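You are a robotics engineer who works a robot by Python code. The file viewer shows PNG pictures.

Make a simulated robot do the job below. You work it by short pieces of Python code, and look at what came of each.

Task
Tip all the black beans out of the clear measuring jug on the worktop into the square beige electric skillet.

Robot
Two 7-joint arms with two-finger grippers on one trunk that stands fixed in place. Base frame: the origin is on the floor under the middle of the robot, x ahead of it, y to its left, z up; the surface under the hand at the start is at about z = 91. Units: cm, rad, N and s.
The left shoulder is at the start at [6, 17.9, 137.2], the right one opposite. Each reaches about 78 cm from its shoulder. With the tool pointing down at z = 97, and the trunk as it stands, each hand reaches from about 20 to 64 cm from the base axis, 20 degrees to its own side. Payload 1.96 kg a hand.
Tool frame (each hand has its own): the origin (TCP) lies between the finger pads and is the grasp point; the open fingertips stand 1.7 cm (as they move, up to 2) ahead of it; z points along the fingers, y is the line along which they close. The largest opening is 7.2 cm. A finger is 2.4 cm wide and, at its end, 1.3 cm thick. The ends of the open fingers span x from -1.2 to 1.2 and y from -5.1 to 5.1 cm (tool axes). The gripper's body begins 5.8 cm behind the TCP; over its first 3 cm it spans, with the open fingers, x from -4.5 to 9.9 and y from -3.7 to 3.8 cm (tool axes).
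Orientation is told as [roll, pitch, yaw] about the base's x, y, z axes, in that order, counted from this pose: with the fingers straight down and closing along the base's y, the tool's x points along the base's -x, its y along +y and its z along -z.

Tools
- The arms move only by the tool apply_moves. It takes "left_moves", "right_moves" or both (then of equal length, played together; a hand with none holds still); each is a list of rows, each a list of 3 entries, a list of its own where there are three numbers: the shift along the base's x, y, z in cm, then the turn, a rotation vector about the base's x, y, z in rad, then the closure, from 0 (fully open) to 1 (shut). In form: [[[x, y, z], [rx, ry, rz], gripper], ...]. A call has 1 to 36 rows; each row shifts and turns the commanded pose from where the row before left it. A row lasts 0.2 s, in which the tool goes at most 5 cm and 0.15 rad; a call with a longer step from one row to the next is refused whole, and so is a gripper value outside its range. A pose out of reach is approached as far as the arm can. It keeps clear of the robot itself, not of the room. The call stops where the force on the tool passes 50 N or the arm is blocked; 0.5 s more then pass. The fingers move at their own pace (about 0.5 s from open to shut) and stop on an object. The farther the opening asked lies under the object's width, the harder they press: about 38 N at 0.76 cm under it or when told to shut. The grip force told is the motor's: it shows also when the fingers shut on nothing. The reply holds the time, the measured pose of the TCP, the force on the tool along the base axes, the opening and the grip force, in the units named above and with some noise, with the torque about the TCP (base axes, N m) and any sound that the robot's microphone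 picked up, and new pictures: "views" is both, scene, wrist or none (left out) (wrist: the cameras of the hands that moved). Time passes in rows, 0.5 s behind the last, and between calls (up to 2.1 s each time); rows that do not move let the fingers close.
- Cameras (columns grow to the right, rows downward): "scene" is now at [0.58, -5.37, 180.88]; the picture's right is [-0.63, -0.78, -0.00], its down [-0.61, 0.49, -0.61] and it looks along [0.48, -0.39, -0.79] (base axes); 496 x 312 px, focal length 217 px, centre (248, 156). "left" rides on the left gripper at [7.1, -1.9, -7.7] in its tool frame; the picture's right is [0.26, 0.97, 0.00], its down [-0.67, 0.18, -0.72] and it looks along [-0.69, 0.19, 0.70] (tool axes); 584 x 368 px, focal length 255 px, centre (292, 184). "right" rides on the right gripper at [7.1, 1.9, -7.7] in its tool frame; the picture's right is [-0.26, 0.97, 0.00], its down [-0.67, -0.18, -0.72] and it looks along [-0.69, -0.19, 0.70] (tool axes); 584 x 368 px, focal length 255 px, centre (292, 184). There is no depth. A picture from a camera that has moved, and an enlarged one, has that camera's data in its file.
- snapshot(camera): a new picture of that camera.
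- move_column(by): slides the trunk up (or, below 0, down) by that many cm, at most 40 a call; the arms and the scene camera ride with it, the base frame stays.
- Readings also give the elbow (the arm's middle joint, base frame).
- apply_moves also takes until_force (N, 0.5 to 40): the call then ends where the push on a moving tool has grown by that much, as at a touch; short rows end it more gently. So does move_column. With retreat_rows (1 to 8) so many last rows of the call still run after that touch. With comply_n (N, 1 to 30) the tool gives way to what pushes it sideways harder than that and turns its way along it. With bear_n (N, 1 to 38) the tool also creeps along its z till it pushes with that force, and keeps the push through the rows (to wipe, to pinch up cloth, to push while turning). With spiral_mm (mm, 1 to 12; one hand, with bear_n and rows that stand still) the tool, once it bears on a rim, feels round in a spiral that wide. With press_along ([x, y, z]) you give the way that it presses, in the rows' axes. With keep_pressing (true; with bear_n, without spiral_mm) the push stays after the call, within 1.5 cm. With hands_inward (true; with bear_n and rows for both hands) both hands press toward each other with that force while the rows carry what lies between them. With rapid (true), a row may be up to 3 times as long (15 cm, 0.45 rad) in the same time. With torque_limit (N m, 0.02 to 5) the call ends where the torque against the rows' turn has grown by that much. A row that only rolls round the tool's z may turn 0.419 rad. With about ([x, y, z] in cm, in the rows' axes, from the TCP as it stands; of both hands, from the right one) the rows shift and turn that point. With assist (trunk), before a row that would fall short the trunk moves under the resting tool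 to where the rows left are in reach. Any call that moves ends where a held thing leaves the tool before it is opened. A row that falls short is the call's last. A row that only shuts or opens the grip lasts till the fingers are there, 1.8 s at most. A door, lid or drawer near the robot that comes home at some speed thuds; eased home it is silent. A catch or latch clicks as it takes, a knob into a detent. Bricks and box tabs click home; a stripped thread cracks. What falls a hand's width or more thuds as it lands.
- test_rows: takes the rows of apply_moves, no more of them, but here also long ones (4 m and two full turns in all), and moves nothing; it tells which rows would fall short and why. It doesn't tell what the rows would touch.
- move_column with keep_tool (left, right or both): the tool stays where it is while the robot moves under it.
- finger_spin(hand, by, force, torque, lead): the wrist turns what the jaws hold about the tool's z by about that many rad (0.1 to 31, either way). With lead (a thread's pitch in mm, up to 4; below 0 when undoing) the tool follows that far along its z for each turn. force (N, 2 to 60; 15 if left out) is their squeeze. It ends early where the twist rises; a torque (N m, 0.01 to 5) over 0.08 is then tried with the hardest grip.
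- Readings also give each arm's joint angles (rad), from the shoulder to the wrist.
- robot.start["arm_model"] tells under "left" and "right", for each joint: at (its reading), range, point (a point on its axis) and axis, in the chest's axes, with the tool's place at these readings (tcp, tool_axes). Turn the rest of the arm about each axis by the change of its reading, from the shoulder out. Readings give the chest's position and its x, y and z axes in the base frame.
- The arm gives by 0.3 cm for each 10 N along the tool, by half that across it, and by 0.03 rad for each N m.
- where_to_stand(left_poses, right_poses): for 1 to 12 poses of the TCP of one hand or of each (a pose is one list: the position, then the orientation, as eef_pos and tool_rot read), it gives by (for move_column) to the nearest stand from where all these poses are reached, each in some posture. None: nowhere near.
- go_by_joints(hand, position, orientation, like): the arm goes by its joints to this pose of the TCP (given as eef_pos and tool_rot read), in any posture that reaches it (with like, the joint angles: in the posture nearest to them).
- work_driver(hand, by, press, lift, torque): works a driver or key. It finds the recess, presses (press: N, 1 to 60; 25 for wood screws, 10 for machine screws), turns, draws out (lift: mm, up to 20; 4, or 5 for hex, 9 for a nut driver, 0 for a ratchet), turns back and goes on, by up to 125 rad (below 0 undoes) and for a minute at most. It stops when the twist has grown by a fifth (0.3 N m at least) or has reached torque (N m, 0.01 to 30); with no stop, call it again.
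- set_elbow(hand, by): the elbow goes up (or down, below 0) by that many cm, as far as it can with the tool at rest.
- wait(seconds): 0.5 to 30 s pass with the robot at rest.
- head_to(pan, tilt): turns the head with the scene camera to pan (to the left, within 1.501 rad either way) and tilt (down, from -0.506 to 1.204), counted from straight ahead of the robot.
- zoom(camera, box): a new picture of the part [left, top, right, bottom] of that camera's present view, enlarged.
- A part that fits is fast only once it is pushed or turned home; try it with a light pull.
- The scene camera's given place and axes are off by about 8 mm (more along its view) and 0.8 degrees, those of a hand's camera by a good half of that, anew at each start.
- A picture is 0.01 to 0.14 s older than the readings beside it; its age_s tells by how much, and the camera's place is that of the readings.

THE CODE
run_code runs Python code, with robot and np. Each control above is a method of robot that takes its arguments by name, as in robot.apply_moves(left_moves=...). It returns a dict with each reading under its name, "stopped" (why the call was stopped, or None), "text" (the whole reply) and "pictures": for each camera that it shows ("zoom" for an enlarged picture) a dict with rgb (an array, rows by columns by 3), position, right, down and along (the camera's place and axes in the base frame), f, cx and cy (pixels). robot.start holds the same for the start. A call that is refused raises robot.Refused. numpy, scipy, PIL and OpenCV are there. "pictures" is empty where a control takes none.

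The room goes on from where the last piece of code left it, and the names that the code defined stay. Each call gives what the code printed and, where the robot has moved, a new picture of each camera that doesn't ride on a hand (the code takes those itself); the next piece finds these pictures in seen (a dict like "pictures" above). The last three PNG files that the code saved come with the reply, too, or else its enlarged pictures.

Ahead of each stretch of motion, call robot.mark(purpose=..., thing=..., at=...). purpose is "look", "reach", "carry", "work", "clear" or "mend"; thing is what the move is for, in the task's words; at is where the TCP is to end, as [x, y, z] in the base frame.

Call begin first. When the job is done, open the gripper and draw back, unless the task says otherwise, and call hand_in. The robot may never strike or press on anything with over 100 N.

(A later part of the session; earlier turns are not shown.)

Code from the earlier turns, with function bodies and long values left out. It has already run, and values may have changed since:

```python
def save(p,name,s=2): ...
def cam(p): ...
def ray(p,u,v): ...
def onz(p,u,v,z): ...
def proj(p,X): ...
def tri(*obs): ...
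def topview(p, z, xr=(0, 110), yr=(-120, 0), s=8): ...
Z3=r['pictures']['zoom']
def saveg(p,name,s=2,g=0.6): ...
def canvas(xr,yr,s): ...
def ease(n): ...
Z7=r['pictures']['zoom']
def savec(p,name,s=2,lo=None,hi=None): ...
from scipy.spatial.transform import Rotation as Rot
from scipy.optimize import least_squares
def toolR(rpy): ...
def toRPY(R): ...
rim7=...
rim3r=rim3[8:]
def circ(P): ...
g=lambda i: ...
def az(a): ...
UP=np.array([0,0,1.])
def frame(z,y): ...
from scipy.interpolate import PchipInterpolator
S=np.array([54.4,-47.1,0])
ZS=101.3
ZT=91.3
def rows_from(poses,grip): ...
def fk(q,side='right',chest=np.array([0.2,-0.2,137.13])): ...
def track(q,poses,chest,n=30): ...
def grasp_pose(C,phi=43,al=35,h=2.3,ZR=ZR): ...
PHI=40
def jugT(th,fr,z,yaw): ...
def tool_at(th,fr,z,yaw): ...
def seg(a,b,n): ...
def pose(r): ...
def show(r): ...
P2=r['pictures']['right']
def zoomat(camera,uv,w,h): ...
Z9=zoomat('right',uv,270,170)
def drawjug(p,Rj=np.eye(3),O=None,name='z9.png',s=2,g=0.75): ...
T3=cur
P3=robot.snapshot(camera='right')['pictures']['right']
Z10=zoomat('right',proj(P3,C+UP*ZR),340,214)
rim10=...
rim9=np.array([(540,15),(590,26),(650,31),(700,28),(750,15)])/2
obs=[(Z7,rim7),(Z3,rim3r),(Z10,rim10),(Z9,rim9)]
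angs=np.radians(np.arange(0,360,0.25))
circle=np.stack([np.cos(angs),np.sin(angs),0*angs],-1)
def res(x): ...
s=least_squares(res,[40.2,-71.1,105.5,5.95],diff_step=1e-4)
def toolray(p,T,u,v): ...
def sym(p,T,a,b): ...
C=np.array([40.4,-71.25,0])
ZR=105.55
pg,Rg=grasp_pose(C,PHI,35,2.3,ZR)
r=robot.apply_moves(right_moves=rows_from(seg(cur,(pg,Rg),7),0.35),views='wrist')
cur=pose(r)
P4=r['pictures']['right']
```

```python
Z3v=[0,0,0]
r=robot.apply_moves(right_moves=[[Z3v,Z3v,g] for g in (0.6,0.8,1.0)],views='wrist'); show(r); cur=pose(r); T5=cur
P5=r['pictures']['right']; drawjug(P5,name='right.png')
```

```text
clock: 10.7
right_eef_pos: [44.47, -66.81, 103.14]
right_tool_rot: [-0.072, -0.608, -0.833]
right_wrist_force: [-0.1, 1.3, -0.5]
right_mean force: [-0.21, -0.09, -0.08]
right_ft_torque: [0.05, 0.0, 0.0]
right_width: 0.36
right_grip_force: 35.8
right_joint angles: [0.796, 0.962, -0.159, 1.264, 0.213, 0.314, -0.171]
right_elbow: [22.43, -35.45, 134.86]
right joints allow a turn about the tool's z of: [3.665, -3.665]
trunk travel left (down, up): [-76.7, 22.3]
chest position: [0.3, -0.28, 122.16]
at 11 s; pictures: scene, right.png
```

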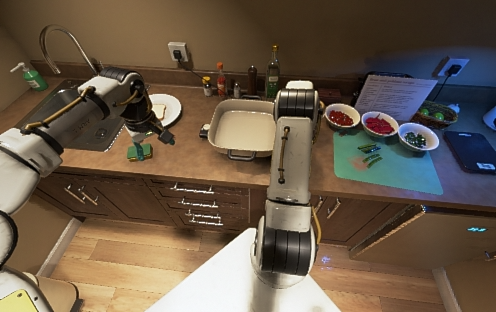

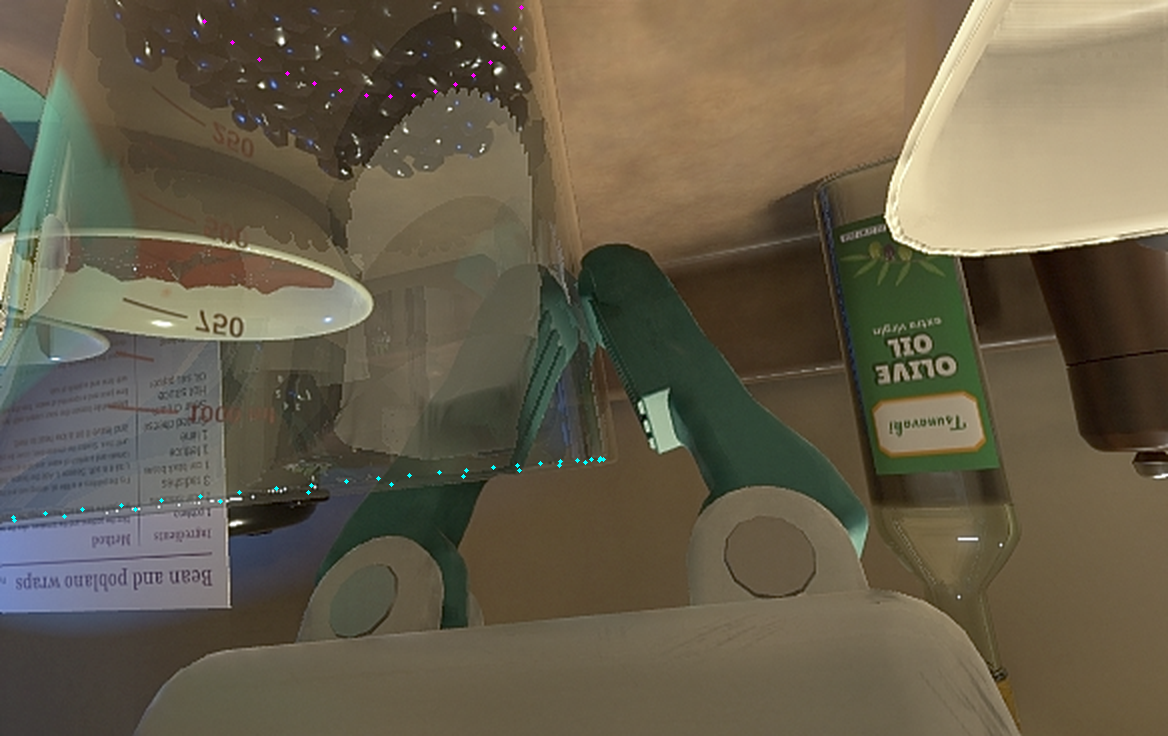

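```python
robot.mark(purpose='carry',thing='clear measuring jug',at=[62,-42,119])
rows=rows_from(seg(cur,(cur[0]+3*UP,cur[1]),5),1)
r=robot.apply_moves(right_moves=rows,views='wrist'); show(r); cur=pose(r); T6=cur
P6=r['pictures']['right']
def jug_from_tool(T):
    Rj=T[1]@T5[1].T; return Rj,T[0]+Rj@(C+UP*ZR-T5[0])
drawjug(P6,*jug_from_tool(cur),name='right.png')
```

```text
clock: 12.4
right_eef_pos: [44.32, -66.93, 106.11]
right_tool_rot: [-0.081, -0.608, -0.828]
right_wrist_force: [0.4, 0.2, -3.8]
right_ft_torque: [0.17, -0.13, 0.01]
right_width: 0.36
right_grip_force: 36.1
right_joint angles: [0.782, 0.902, -0.18, 1.269, 0.202, 0.368, -0.161]
right_elbow: [21.96, -34.8, 136.04]
right joints allow a turn about the tool's z of: [3.665, -3.665]
trunk travel left (down, up): [-76.7, 22.3]
chest position: [0.3, -0.19, 122.09]
at 12 s; pictures: scene, right.png
```

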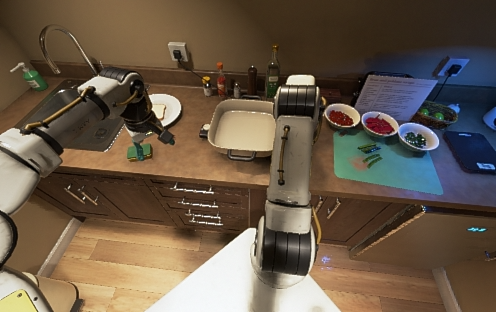

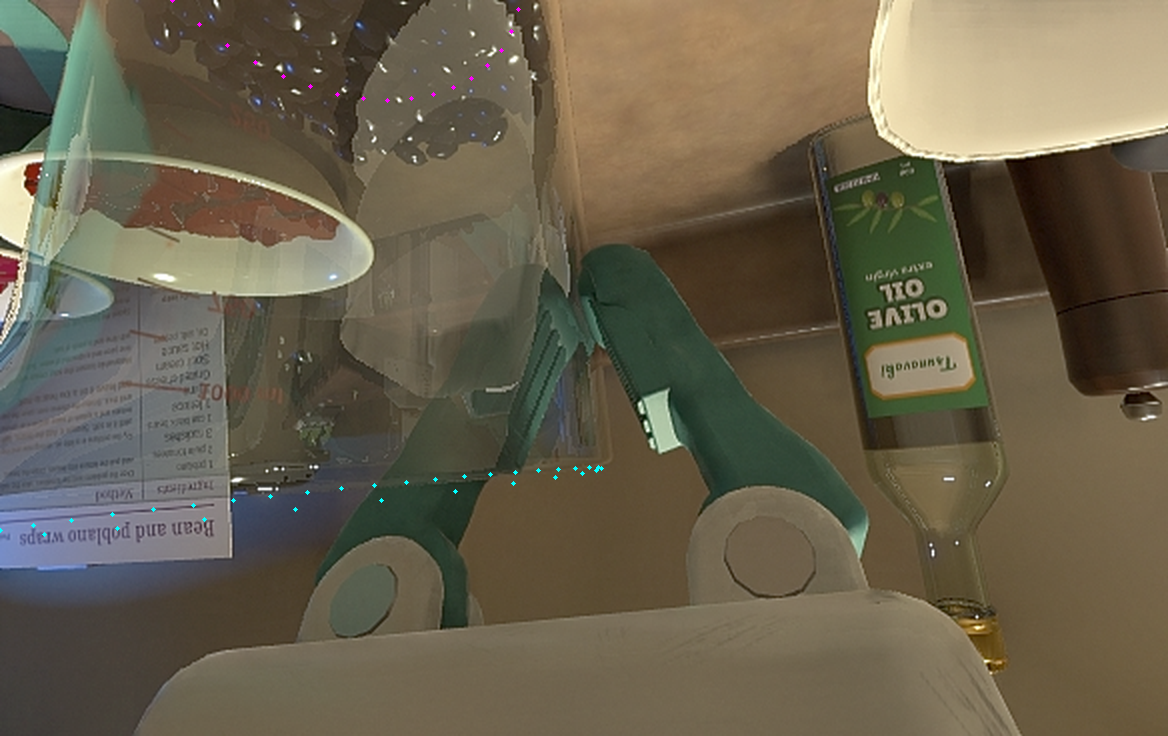

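```python
YAW=-12
pg,Rg=T5
L0=C+5.95*az(PHI+180)+UP*ZR
def jugT(th,fr,z,yaw=YAW):
    Rj=Rot.from_rotvec(UP*np.radians(yaw)*fr).as_matrix()@Rot.from_rotvec(az(PHI-90)*np.radians(th)).as_matrix()
    LT=S-2.5*az(PHI+180+yaw)
    L=L0+fr*(LT-L0); L[2]=z
    return Rj,L
def tool_at(th,fr,z,yaw=YAW):
    Rj,L=jugT(th,fr,z,yaw); return L+Rj@(pg-L0),Rj@Rg
# jug point cloud at the grasp
JP=[C+UP*(ZT+(ZR-ZT)*t)+(5.05+1.0*t)*az(a) for t in np.linspace(0,1,12) for a in range(0,360,15)]+[C+UP*ZT+rr*az(a) for rr in (0,2.5) for a in range(0,360,30)]
JP+=[C+UP*z+9.6*az(-45) for z in np.linspace(94,105.5,8)]+[C+UP*(ZR-0.5)+7.5*az(135)]
JP=np.array(JP)
def skdist(P):
    d=P-S; u=np.abs(d@az(45)); v=np.abs(d@az(135)); rc=7.5; hw=15.4
    q=np.stack([u-(hw-rc),v-(hw-rc)],-1); sd=np.linalg.norm(np.maximum(q,0),axis=-1)+np.minimum(q.max(-1),0)-rc
    return np.hypot(sd,np.maximum(P[...,2]-ZS,0))
def clear(T):
    out=[]
    for sag in (6,-12):
        Rs=Rot.from_rotvec(az(PHI-90)*np.radians(sag)).as_matrix()
        P=T[0]+((JP-pg)@Rs.T)@(T[1]@Rg.T).T; out.append(skdist(P).min())
    w=T[0]-18.8*T[1][:,2]; return np.array(out+[w[2]-5.5-ZS])
K=np.array([(0,0,0,108.5),(3,0,0.005,112.5),(6,2,.07,118),(9,11,.3,119.8),(12,28,.62,118.5),(15,48,.88,115),(18,64,.99,111.5),(20,68,1,110.6)])
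f=PchipInterpolator(K[:,0],K[:,1:]); ts=np.arange(0,21.0); ts[1]=0.5; ts[2]=1.65
carry=[tool_at(*f(t)) for t in ts]; carry[0]=cur
for t,T in zip(ts,carry): print(f(t),T[0],clear(T))
K2=np.array([(0,68,1,110.6),(1,69.5,1,110.2),(6,85,1,106.2),(14,100,1,103.6),(23,114,1,104.5),(29,125,1,107.2),(30,126,1,107.4)])
f2=PchipInterpolator(K2[:,0],K2[:,1:]); pour=[tool_at(*f2(t)) for t in range(31)]
for t in range(0,31,3): print(f2(t),pour[t][0],clear(pour[t]))
rows=rows_from(carry,1); print(max(np.linalg.norm(x[0]) for x in rows),max(np.linalg.norm(x[1]) for x in rows))
print(robot.test_rows(right_moves=rows_from(carry+pour[2::2],1))['text'])
```

```text
[  0.    0.  108.5] [ 44.32 -66.93 106.11] [ 5.57  7.01 14.69]
[  0.     0.   109.07] [ 44.47 -66.81 106.66] [ 5.28  6.96 15.25]
[  0.     0.   110.53] [ 44.51 -66.77 108.12] [ 5.23  7.31 16.71]
[  0.     0.01 112.5 ] [ 44.58 -66.67 110.09] [ 5.11  7.73 18.68]
[  0.28   0.02 114.41] [ 44.83 -66.37 112.06] [ 4.67  7.86 20.65]
[  1.     0.04 116.52] [ 45.37 -65.72 114.31] [ 3.85  7.52 22.92]
[  2.     0.07 118.  ] [ 46.1  -64.85 116.01] [ 3.69  6.82 24.62]
[  3.95   0.12 118.87] [ 47.38 -63.31 117.28] [ 4.04  5.71 25.9 ]
[  7.17   0.21 119.53] [ 49.31 -61.   118.63] [ 4.45  5.61 27.22]
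[ 11.    0.3 119.8] [ 51.4  -58.48 119.71] [ 4.16  6.66 28.19]
[ 15.79   0.4  119.6 ] [ 53.64 -55.75 120.53] [ 5.01  6.75 28.79]
[ 21.74   0.51 119.12] [ 56.03 -52.77 121.3 ] [ 7.82  7.41 29.13]
[ 28.     0.62 118.5 ] [ 58.12 -50.07 121.97] [ 8.35  9.38 29.19]
[ 34.59   0.72 117.57] [ 59.9  -47.64 122.36] [ 8.77  9.57 28.75]
[ 41.54   0.81 116.29] [ 61.37 -45.46 122.39] [ 8.75  9.58 27.72]
[ 48.     0.88 115.  ] [ 62.24 -43.94 122.25] [ 6.77  8.98 26.43]
[ 54.15   0.93 113.71] [ 62.59 -42.98 121.97] [ 5.66  7.42 24.93]
[ 59.91   0.97 112.43] [ 62.69 -42.3  121.54] [ 5.38  6.01 23.25]
[ 64.     0.99 111.5 ] [ 62.55 -42.04 121.16] [ 5.51  5.18 21.94]
[ 66.54   1.   110.93] [ 62.32 -42.05 120.91] [ 5.66  4.83 21.09]
[ 68.    1.  110.6] [ 62.15 -42.09 120.75] [ 5.75  4.65 20.58]
[ 68.    1.  110.6] [ 62.15 -42.09 120.75] [ 5.75  4.65 20.58]
[ 75.16   1.   108.66] [ 60.99 -42.71 119.57] [ 5.7   3.87 17.61]
[ 85.    1.  106.2] [ 59.28 -43.62 117.87] [ 5.61  3.14 13.33]
[ 91.34   1.   104.82] [ 58.12 -44.23 116.79] [ 5.66  2.97 10.56]
[ 96.63   1.   103.83] [ 57.14 -44.76 115.95] [5.8  3.03 8.29]
[101.66   1.   103.61] [ 56.2  -45.26 115.78] [6.61 3.79 6.77]
[106.27   1.   103.81] [ 55.33 -45.72 115.93] [7.66 4.89 5.7 ]
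[110.77   1.   104.18] [ 54.49 -46.16 116.18] [8.78 6.16 4.79]
[115.82   1.   104.78] [ 53.57 -46.65 116.56] [10.05  7.77  3.89]
[121.83   1.   106.35] [ 52.5  -47.22 117.75] [11.98 10.34  3.62]
[126.    1.  107.4] [ 51.77 -47.61 118.46] [13.08 11.93  3.36]
3.894881983313395 0.12285930007894413
every row is in reach
at 12 s; pictures: scene
```

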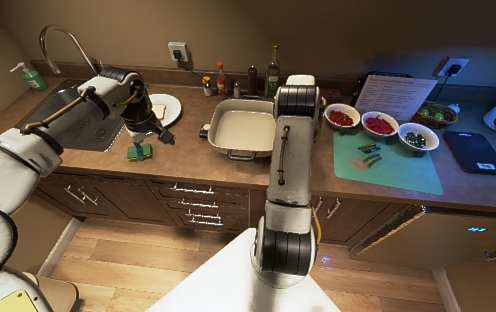

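```python
robot.mark(purpose='carry',thing='clear measuring jug',at=[float(v) for v in carry[-1][0]])
r=robot.apply_moves(right_moves=rows_from(carry,1),views='wrist'); show(r); cur=pose(r); T7=cur
P7=r['pictures']['right']; drawjug(P7,*jug_from_tool(cur),name='right.png')
PS=robot.snapshot(camera='scene')['pictures']['scene']
ZS1=zoomat('scene',proj(PS,S+UP*106),150,94); drawjug(ZS1,*jug_from_tool(cur),name='zs.png')
```

```text
clock: 17.2
right_eef_pos: [62.19, -42.06, 120.91]
right_tool_rot: [1.202, -0.248, -1.653]
right_wrist_force: [0.1, -0.2, -4.0]
right_ft_torque: [-0.03, 0.13, 0.02]
right_width: 0.36
right_grip_force: 35.4
right_joint angles: [1.304, 0.894, 1.134, 1.677, 0.52, -0.234, -0.003]
right_elbow: [14.58, -38.44, 138.05]
right joints allow a turn about the tool's z of: [4.712, -5.76]
trunk travel left (down, up): [-76.7, 22.3]
chest position: [0.25, -0.24, 122.08]
at 18 s; pictures: scene, right.png, zs.png
```

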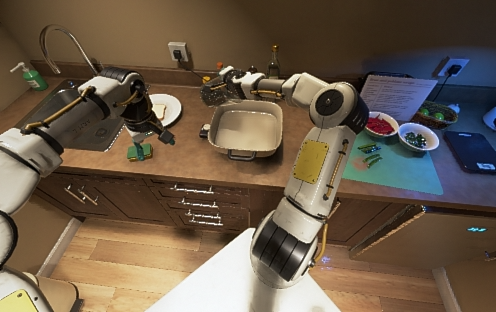

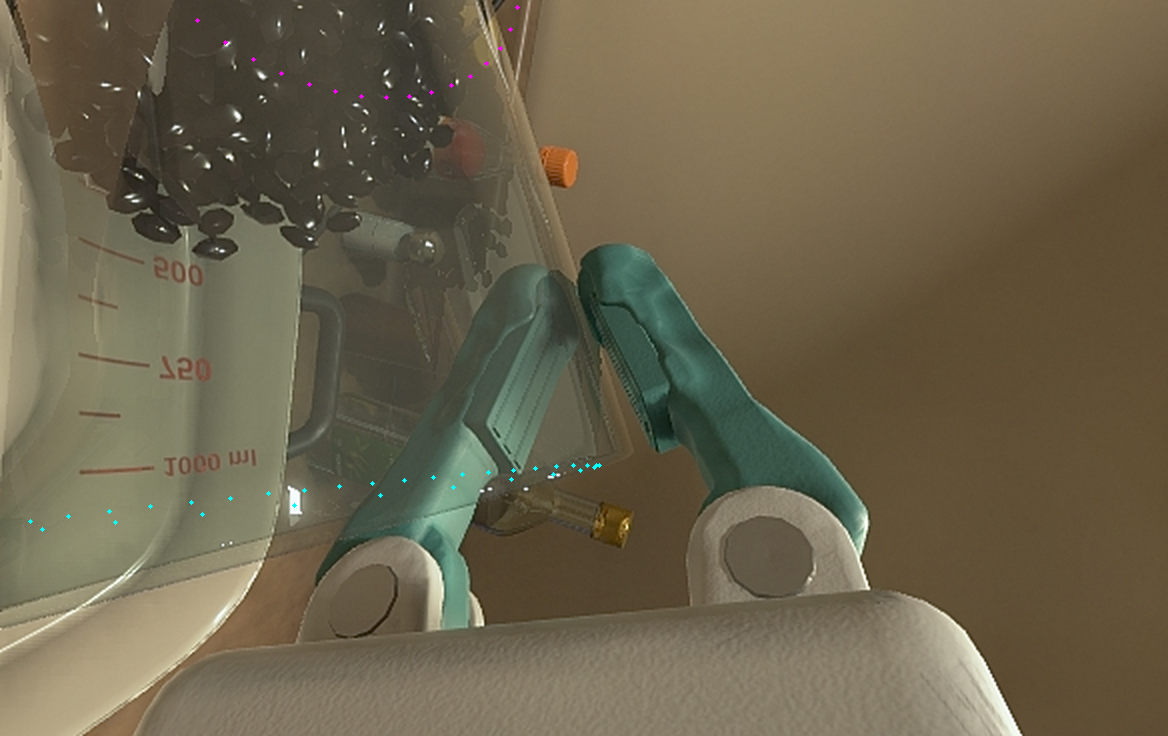

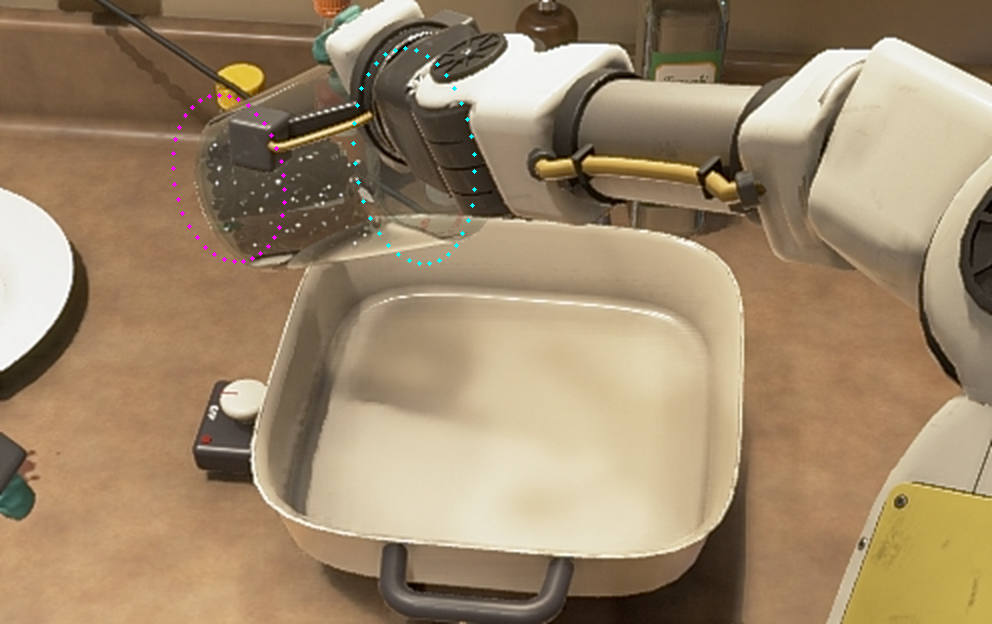

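```python
K2=np.array([(0,68,1,110.6),(1,69.5,1,110.3),(6,85,1.01,106.9),(13,100,1.025,104.2),(21,113,1.03,104.3),(22,114,1.03,104.4)])
f2=PchipInterpolator(K2[:,0],K2[:,1:]); pour=[tool_at(*f2(t)) for t in range(23)]
print(np.min([clear(T) for T in pour],0))
robot.mark(purpose='work',thing='tip the black beans from the jug into the electric skillet',at=[float(v) for v in tool_at(135,1.03,109)[0]])
r=robot.apply_moves(right_moves=rows_from(pour,1),views='wrist'); show(r); cur=pose(r); T8=cur
P8=r['pictures']['right']; drawjug(P8,*jug_from_tool(cur),name='right.png')
ZS2=zoomat('scene',proj(PS,S+UP*106),150,94); saveg(ZS2,'zs.png',2,0.8)
```

```text
[5.75 3.3  4.06]
clock: 23.0
right_eef_pos: [54.69, -45.64, 116.37]
right_tool_rot: [1.873, 0.209, -1.673]
right_wrist_force: [0.5, 0.0, -3.0]
right_ft_torque: [-0.11, 0.27, -0.03]
right_width: 0.36
right_grip_force: 35.4
right_joint angles: [1.719, 2.353, 1.749, 1.84, -0.562, -0.086, 0.005]
right_elbow: [6.54, -37.79, 103.57]
right joints allow a turn about the tool's z of: [1.396, -6.283]
trunk travel left (down, up): [-76.7, 22.3]
chest position: [0.2, -0.25, 122.08]
at 24 s; pictures: scene, right.png, zs.png
```

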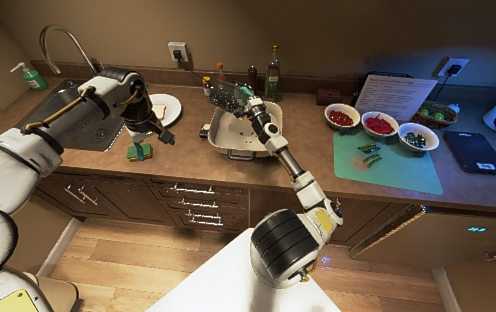

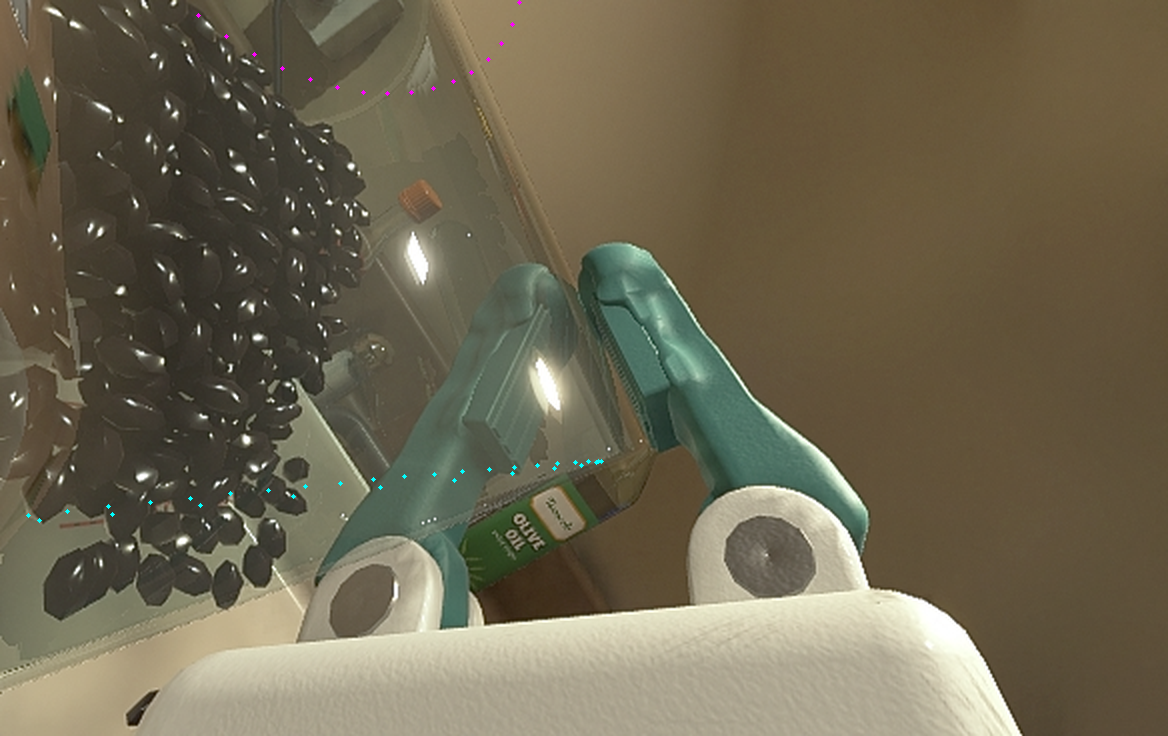

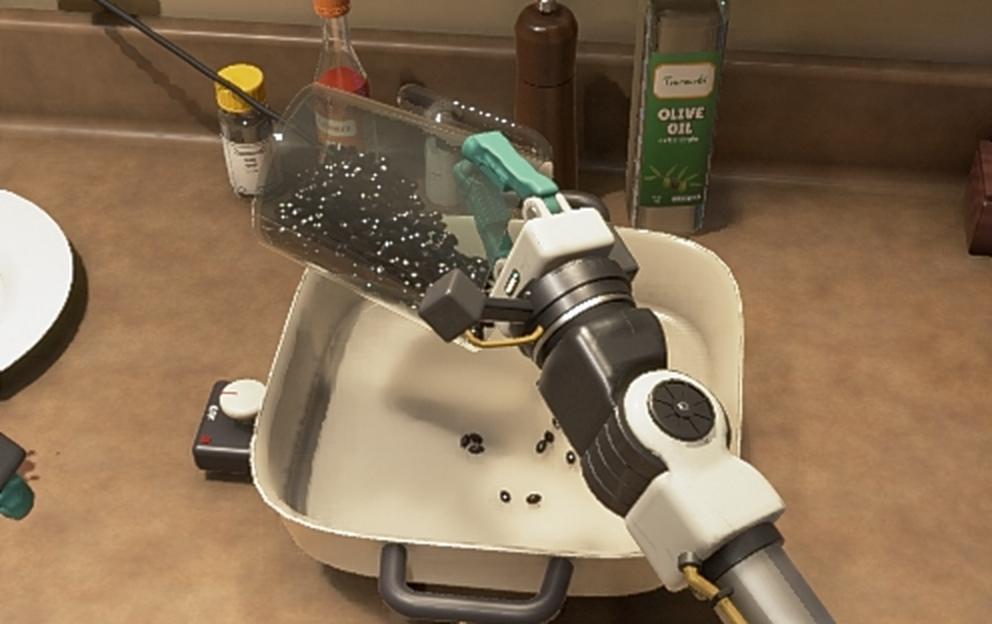

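```python
def jug_actual(T,sag):
    Rs=Rot.from_rotvec(az(PHI-90)*np.radians(sag)).as_matrix(); Rj=T[1]@Rg.T@Rs
    O=T[0]+Rj@(C+UP*ZR-pg); ax=Rj@UP
    dn=-(UP-ax*ax[2]); dn/=np.linalg.norm(dn)
    return Rj,O,O+5.95*dn,np.degrees(np.arccos(ax[2])),np.degrees(np.arctan2(ax[1],ax[0]))
TA=pour[-1]
print(jug_actual(TA,-14)[2:])
lip0=jug_actual(TA,-14)[2]
def late(s,dth=10,roll=24):
    R=tool_at(114+dth*s,1.03,104.4)[1]; R=R@Rot.from_rotvec([0,0,np.radians(roll*s)]).as_matrix()
    lip=jug_actual((np.zeros(3),R),-14)[2]
    p=lip0+np.array([0.8,-0.8,0])*min(s,1)-lip
    w0=(TA[0]-18.8*TA[1][:,2])[2]
    p[2]=w0-0.6*min(s,1)+18.8*R[2,2]
    return p,R
for s in [0,.25,.5,.75,1,1.25,1.5]:
    T=late(s); print(s,T[0],'wrist',T[0]-18.8*T[1][:,2],jug_actual(T,-14)[2:],clear(T))
ss=np.r_[0,0.02,np.linspace(0.06,0.97,20),1.0]
pour2=[late(s) for s in ss]
print(robot.test_rows(right_moves=rows_from(pour2+[late(1.5)],1))['text'])
drawjug(ZS2,*jug_actual(T8,-14)[:2],name='zs.png')
```

```text
(array([ 54.62, -46.42, 104.11]), np.float64(100.00000000000003), np.float64(-152.35999999999999))
0 [ 54.52 -45.58 116.27] wrist [ 36.74 -42.75 110.86] (array([ 54.62, -46.42, 104.11]), np.float64(100.0), np.float64(-152.35999999999999)) [8.86 6.73 4.06]
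0.25 [ 53.82 -46.82 116.75] wrist [ 36.26 -43.87 110.71] (array([ 54.82, -46.62, 104.58]), np.float64(105.96564942946686), np.float64(-151.5747525885329)) [10.23  8.56  3.91]
0.5 [ 53.14 -48.07 117.21] wrist [ 35.83 -45.   110.56] (array([ 55.02, -46.82, 105.21]), np.float64(111.98107055158069), np.float64(-151.05286316531874)) [10.86 10.32  3.76]
0.75 [ 52.51 -49.31 117.66] wrist [ 35.46 -46.09 110.41] (array([ 55.22, -47.02, 105.99]), np.float64(118.02333611548731), np.float64(-150.81212796916512)) [10.86 10.7   3.61]
1 [ 51.93 -50.51 118.1 ] wrist [ 35.18 -47.14 110.26] (array([ 55.42, -47.22, 106.92]), np.float64(124.06921370704592), np.float64(-150.89201491329422)) [11.03 10.68  3.46]
1.25 [ 51.22 -51.45 118.67] wrist [ 34.78 -47.91 110.26] (array([ 55.42, -47.22, 108.14]), np.float64(130.09334433057822), np.float64(-151.3630234922292)) [11.65 11.12  3.46]
1.5 [ 50.58 -52.29 119.22] wrist [ 34.48 -48.58 110.26] (array([ 55.42, -47.22, 109.48]), np.float64(136.06550733172267), np.float64(-152.34348302285514)) [12.44 11.74  3.46]
every row is in reach
at 24 s; pictures: scene, zs.png
```

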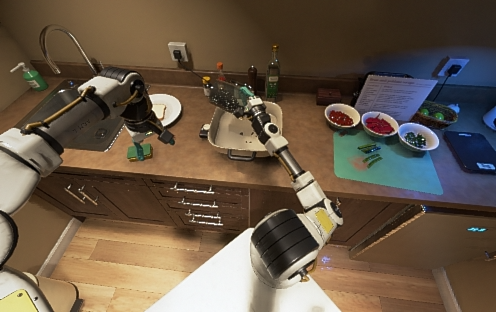

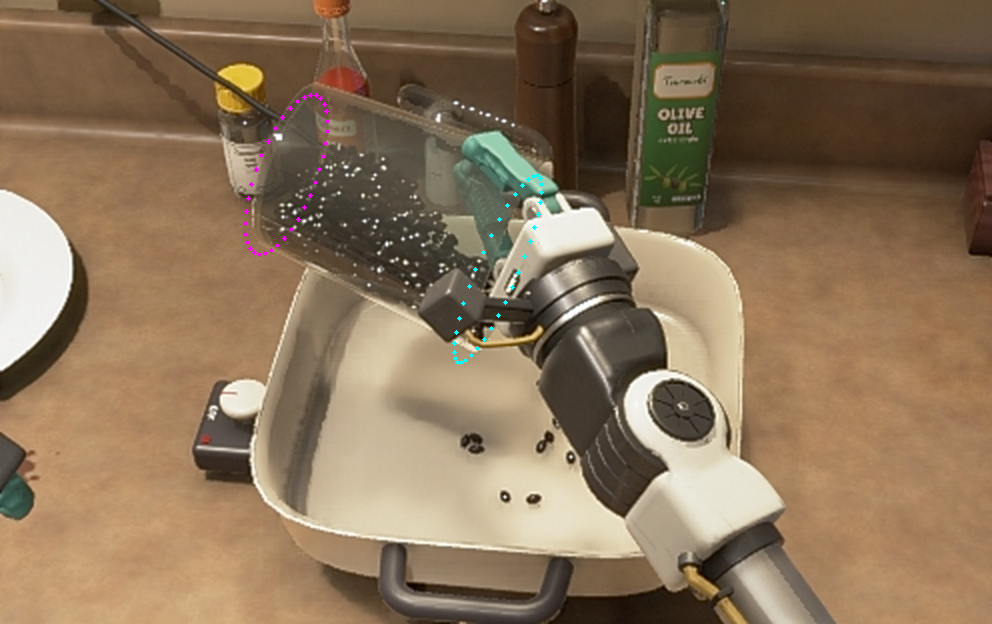

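```python
def late(s,dth=10,roll=24):
    R=tool_at(114+dth*s,1.03,104.4)[1]; R=R@Rot.from_rotvec([0,0,np.radians(roll*s)]).as_matrix()
    lip=jug_actual((np.zeros(3),R),-14)[2]
    u=min(s,1); u=1-(1-u)**2
    p=lip0+np.array([2.2,0.2,0])*u-lip
    w0=(TA[0]-18.8*TA[1][:,2])[2]
    p[2]=w0-0.6*u+18.8*R[2,2]
    return p,R
pour2=[late(s) for s in ss]
rows=rows_from(pour2,1)+[[Z3v,Z3v,1]]*2
r=robot.apply_moves(right_moves=rows,views='wrist'); show(r); cur=pose(r); T9=cur
P9=r['pictures']['right']; saveg(P9,'right.png',2,0.8)
ZS3=zoomat('scene',proj(PS,S+UP*106),150,94); saveg(ZS3,'zs.png',2,0.8)
```

```text
clock: 30.3
right_eef_pos: [53.32, -49.59, 118.13]
right_tool_rot: [2.131, 0.674, -1.409]
right_wrist_force: [0.0, 0.4, -2.1]
right_mean force: [-0.04, -0.16, -1.55]
right_ft_torque: [-0.06, 0.09, 0.01]
right_width: 0.36
right_grip_force: 35.3
right_joint angles: [1.724, 1.799, 1.396, 1.747, -1.398, -0.616, 1.852]
right_elbow: [5.26, -44.35, 115.38]
right joints allow a turn about the tool's z of: [1.047, -6.283]
trunk travel left (down, up): [-76.7, 22.3]
chest position: [0.15, -0.19, 122.22]
at 30 s; pictures: scene, right.png, zs.png
```

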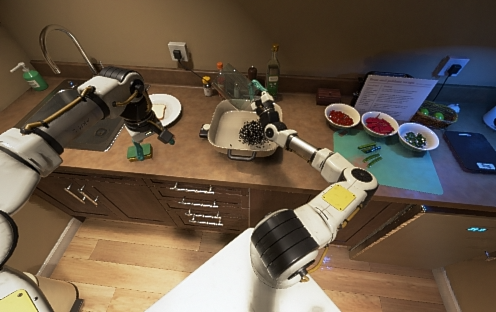

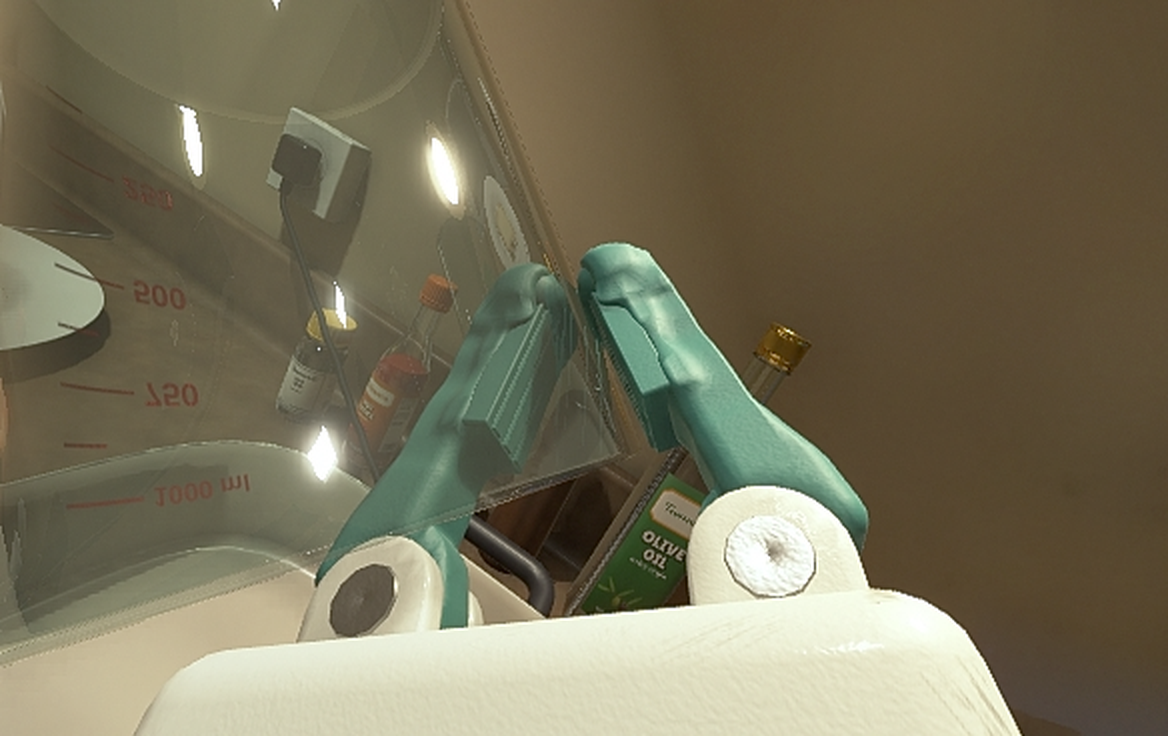

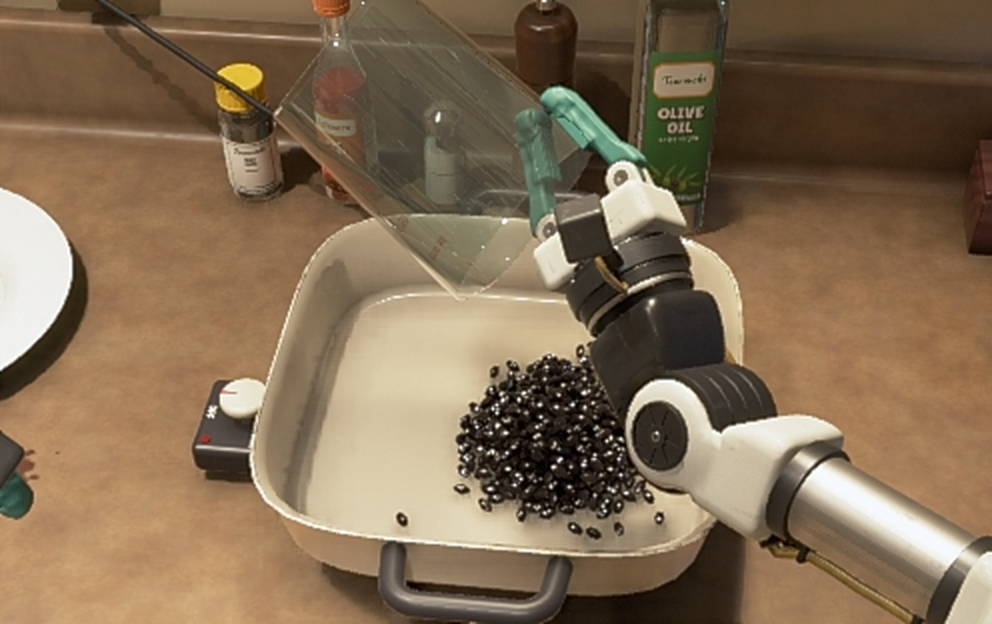

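```python
Ta=pour2[-1]
rv=Rot.from_matrix(Rg@Ta[1].T).as_rotvec(); print(np.linalg.norm(rv))
N=29
KR=np.array([(0,0,0,Ta[0][2]),(2,0.05,0.0,118.8),(8,0.37,0.13,121.2),(14,0.69,0.5,121.2),(19,0.93,0.88,118),(22,0.995,0.99,113),(23,1,1,111.2),(27,1,1,105.6),(29,1,1,pg[2]+1.5)])
fr_=PchipInterpolator(KR[:,0],KR[:,1:])
back=[]
for t in range(N+1):
    a,b,z=fr_(t); p=Ta[0]+b*(pg-Ta[0]); p[2]=z
    back.append((p,Rot.from_rotvec(rv*a).as_matrix()@Ta[1]))
for T in back:
    P=T[0]+(JP-pg)@(T[1]@Rg.T).T
    print(T[0],clear(T),'oil',np.hypot(P[:,0]-68,P[:,1]+73.7).min().round(1),'minz',P[:,2].min().round(1))
rows=rows_from(back,1); print(max(np.linalg.norm(x[0]) for x in rows),max(np.linalg.norm(x[1]) for x in rows))
print(robot.test_rows(right_moves=rows+[[[0,0,-2],Z3v,1],[list(-9*Rg[:,2]+2*UP),Z3v,1]])['text'])
Zj=zoomat('scene',proj(PS,cur[0]+np.array([5,3,-3])),84,53); saveg(Zj,'zs.png',2,0.8)
```

```text
2.442343779272488
[ 53.33 -49.51 118.1 ] [10.88 10.52  3.46] oil 20.5 minz 108.3
[ 53.33 -49.51 118.44] [11.09 10.79  4.33] oil 20.4 minz 108.3
[ 53.33 -49.51 118.8 ] [11.3  11.09  5.44] oil 20.2 minz 108.2
[ 53.29 -49.6  119.24] [11.58 11.48  6.95] oil 19.9 minz 108.1
[ 53.16 -49.85 119.75] [11.94 12.    8.92] oil 19.6 minz 108.1
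[ 52.97 -50.22 120.28] [12.39 11.32 11.22] oil 19.1 minz 108.2
[ 52.73 -50.68 120.74] [12.89 11.17 13.64] oil 18.7 minz 108.5
[ 52.46 -51.21 121.07] [12.7  10.92 15.97] oil 18.2 minz 108.9
[ 52.18 -51.76 121.2 ] [11.66 10.29 17.99] oil 17.8 minz 109.3
[ 51.82 -52.45 121.2 ] [10.35 10.15 19.75] oil 17.3 minz 108.2
[ 51.35 -53.39 121.2 ] [ 9.51  9.93 21.47] oil 16.8 minz 107.1
[ 50.78 -54.49 121.2 ] [ 9.36  9.   23.1 ] oil 16.2 minz 106.1
[ 50.16 -55.7  121.2 ] [ 8.94  7.4  24.59] oil 15.6 minz 105.5
[ 49.52 -56.94 121.2 ] [ 7.87  5.22 25.91] oil 15.0 minz 105.1
[ 48.9  -58.16 121.2 ] [ 6.26  4.06 27.04] oil 14.7 minz 105.0
[ 48.23 -59.47 121.02] [ 3.98  5.25 27.84] oil 14.9 minz 104.9
[ 47.48 -60.93 120.53] [ 3.66  6.42 28.16] oil 15.5 minz 104.9
[ 46.73 -62.39 119.82] [ 4.91  6.57 28.01] oil 16.5 minz 104.8
[ 46.06 -63.71 118.95] [ 5.37  6.36 27.45] oil 17.8 minz 104.7
[ 45.53 -64.73 118.  ] [ 5.11  6.84 26.64] oil 18.8 minz 104.5
[ 45.12 -65.54 116.66] [ 4.51  7.42 25.33] oil 19.8 minz 103.8
[ 44.77 -66.22 114.86] [ 4.46  8.07 23.5 ] oil 20.6 minz 102.5
[ 44.56 -66.64 113.  ] [ 4.96  8.42 21.61] oil 21.1 minz 101.0
[ 44.47 -66.81 111.2 ] [ 5.29  8.2  19.79] oil 21.3 minz 99.4
[ 44.47 -66.81 109.54] [ 5.29  7.75 18.13] oil 21.3 minz 97.7
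[ 44.47 -66.81 107.93] [ 5.29  7.32 16.52] oil 21.3 minz 96.1
[ 44.47 -66.81 106.55] [ 5.29  6.95 15.14] oil 21.3 minz 94.7
[ 44.47 -66.81 105.6 ] [ 5.29  6.67 14.19] oil 21.3 minz 93.8
[ 44.47 -66.81 104.99] [ 5.29  6.52 13.58] oil 21.3 minz 93.2
[ 44.47 -66.81 104.64] [ 5.29  6.4  13.23] oil 21.3 minz 92.8
1.9601334617965422 0.14609892950405934
every row is in reach
at 30 s; pictures: scene, zs.png
```

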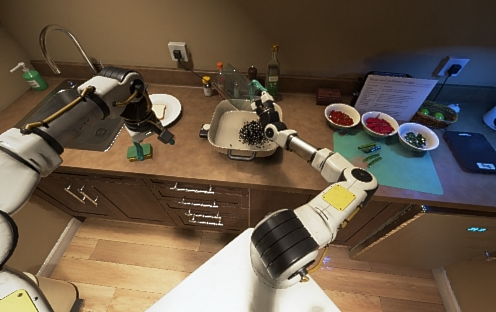

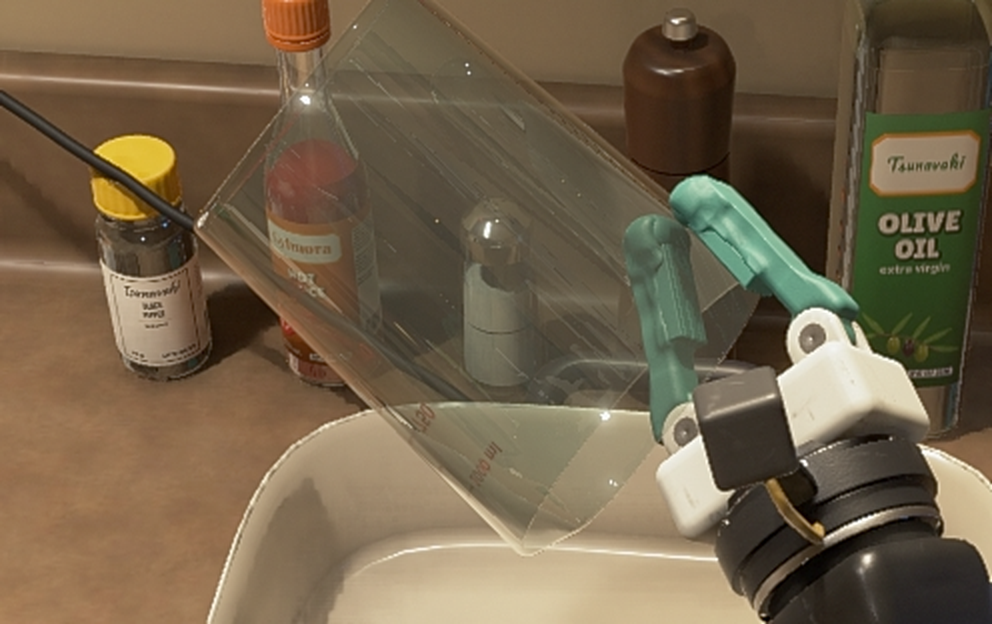

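```python
robot.mark(purpose='carry',thing='clear measuring jug',at=[float(v) for v in pg])
r=robot.apply_moves(right_moves=rows,views='wrist'); show(r); cur=pose(r); T10=cur
P10=r['pictures']['right']; drawjug(P10,*jug_from_tool(cur),name='right.png')
```

```text
clock: 36.6
right_eef_pos: [44.4, -66.72, 104.9]
right_tool_rot: [-0.062, -0.612, -0.835]
right_wrist_force: [-0.6, -0.3, -1.2]
right_ft_torque: [0.07, -0.04, 0.02]
right_width: 0.35
right_grip_force: 35.4
right_joint angles: [0.565, 0.995, -0.543, 1.271, -2.274, -0.438, 2.552]
right_elbow: [25.67, -32.42, 134.26]
right joints allow a turn about the tool's z of: [0.524, -5.934]
trunk travel left (down, up): [-76.7, 22.3]
chest position: [0.23, -0.16, 122.16]
at 37 s; pictures: scene, right.png
```

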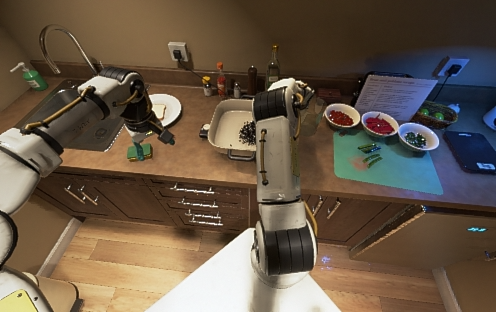

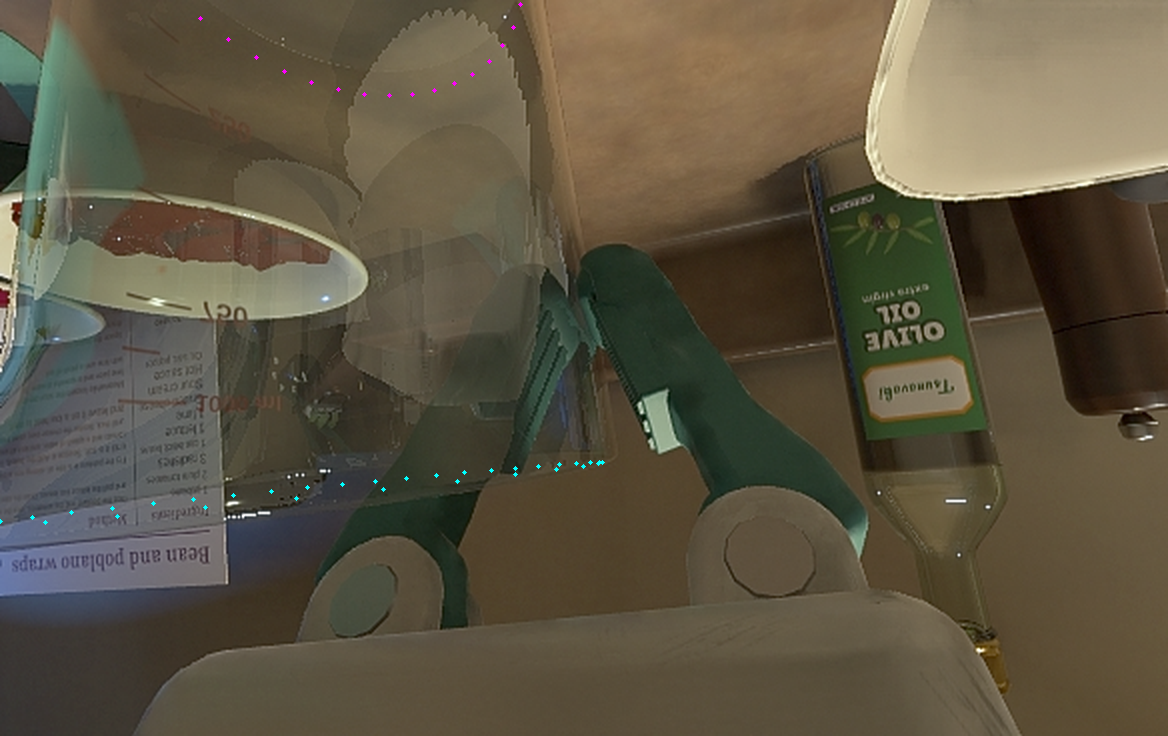

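```python
rows=[[[0,0,-d],Z3v,1] for d in (0.45,0.45,0.4,0.3,0.2)]
r=robot.apply_moves(right_moves=rows,until_force=4,views='wrist'); show(r); cur=pose(r)
P11=r['pictures']['right']; drawjug(P11,name='right.png')
# plan the retreat
KP=np.array([np.r_[0,cur[0]],np.r_[1,cur[0]+np.array([-0.15,0.2,0.8])],np.r_[4,cur[0]+np.array([-2.2,2.6,7.5])],np.r_[7,[36,-59,117.5]],np.r_[11,[26,-54.5,121.5]],np.r_[13,[24,-54,122]]])
fp=PchipInterpolator(KP[:,0],KP[:,1:])
Rend=toolR([0,-0.35,-0.6]); rv=Rot.from_matrix(Rend@cur[1].T).as_rotvec(); aa=np.r_[np.zeros(5),np.cumsum(ease(9))]
out=[(fp(t),Rot.from_rotvec(rv*aa[t]).as_matrix()@cur[1]) for t in range(14)]
print(robot.test_rows(right_moves=rows_from(out,0.35))['text'])
```

```text
clock: 38.2
right_eef_pos: [44.35, -66.96, 103.38]
right_tool_rot: [-0.062, -0.611, -0.834]
right_wrist_force: [0.0, -1.3, -0.6]
right_ft_torque: [-0.03, -0.08, 0.01]
right_width: 0.35
right_grip_force: 35.1
right_joint angles: [0.576, 1.03, -0.529, 1.257, -2.25, -0.415, 2.531]
right_elbow: [25.61, -32.97, 133.21]
right joints allow a turn about the tool's z of: [0.524, -5.934]
trunk travel left (down, up): [-76.7, 22.3]
chest position: [0.23, -0.17, 122.15]
stopped in row 5 (right hand): the force on the tool changed by as much as was asked; the commanded pose now lies on the row's line, as far along as the tool got
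every row is in reach
at 38 s; pictures: scene, right.png
```

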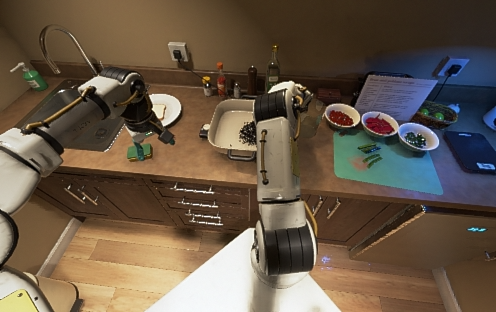

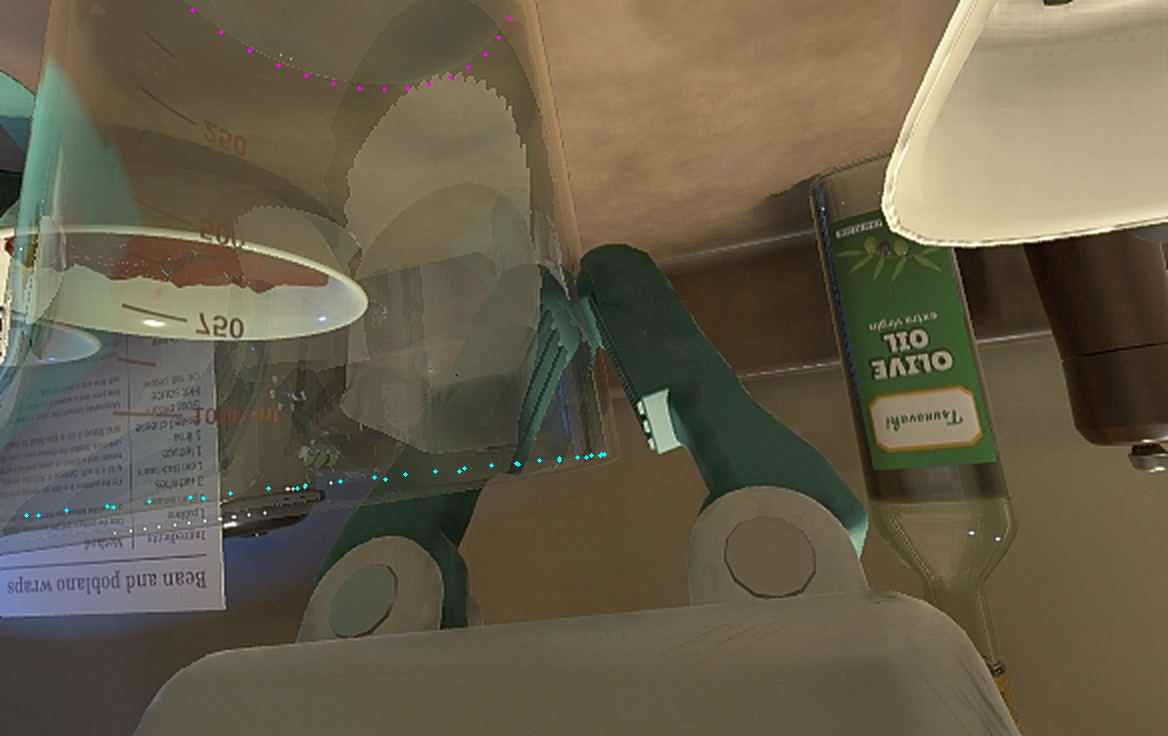

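```python
robot.mark(purpose='clear',thing='clear measuring jug',at=[24,-54,122])
rows=[[Z3v,Z3v,0.8],[Z3v,Z3v,0.35]]+rows_from(out,[0.35]*4+[0.2,0.1]+[0]*7)
r=robot.apply_moves(right_moves=rows,views='wrist'); show(r); cur=pose(r)
P12=r['pictures']['right']; drawjug(P12,name='right.png')
PS=robot.snapshot(camera='scene')['pictures']['scene']
saveg(zoomat('scene',proj(PS,S+UP*96),180,113),'zs.png',2,0.8)
saveg(zoomat('right',proj(P12,C+UP*97),200,126),'zj.png',2,0.7)
```

```text
clock: 42.5
right_eef_pos: [24.02, -53.91, 121.95]
right_tool_rot: [-0.001, -0.352, -0.606]
right_wrist_force: [0.7, -0.1, -0.1]
right_ft_torque: [0.01, -0.06, -0.03]
right_width: 7.2
right_grip_force: 0.1
right_joint angles: [0.201, 0.063, -1.028, 1.95, -2.812, -0.89, 2.354]
right_elbow: [8.84, -21.38, 149.18]
right joints allow a turn about the tool's z of: [1.222, -5.236]
trunk travel left (down, up): [-76.7, 22.3]
chest position: [0.18, -0.11, 122.17]
at 43 s; pictures: scene, right.png, zs.png, zj.png
```

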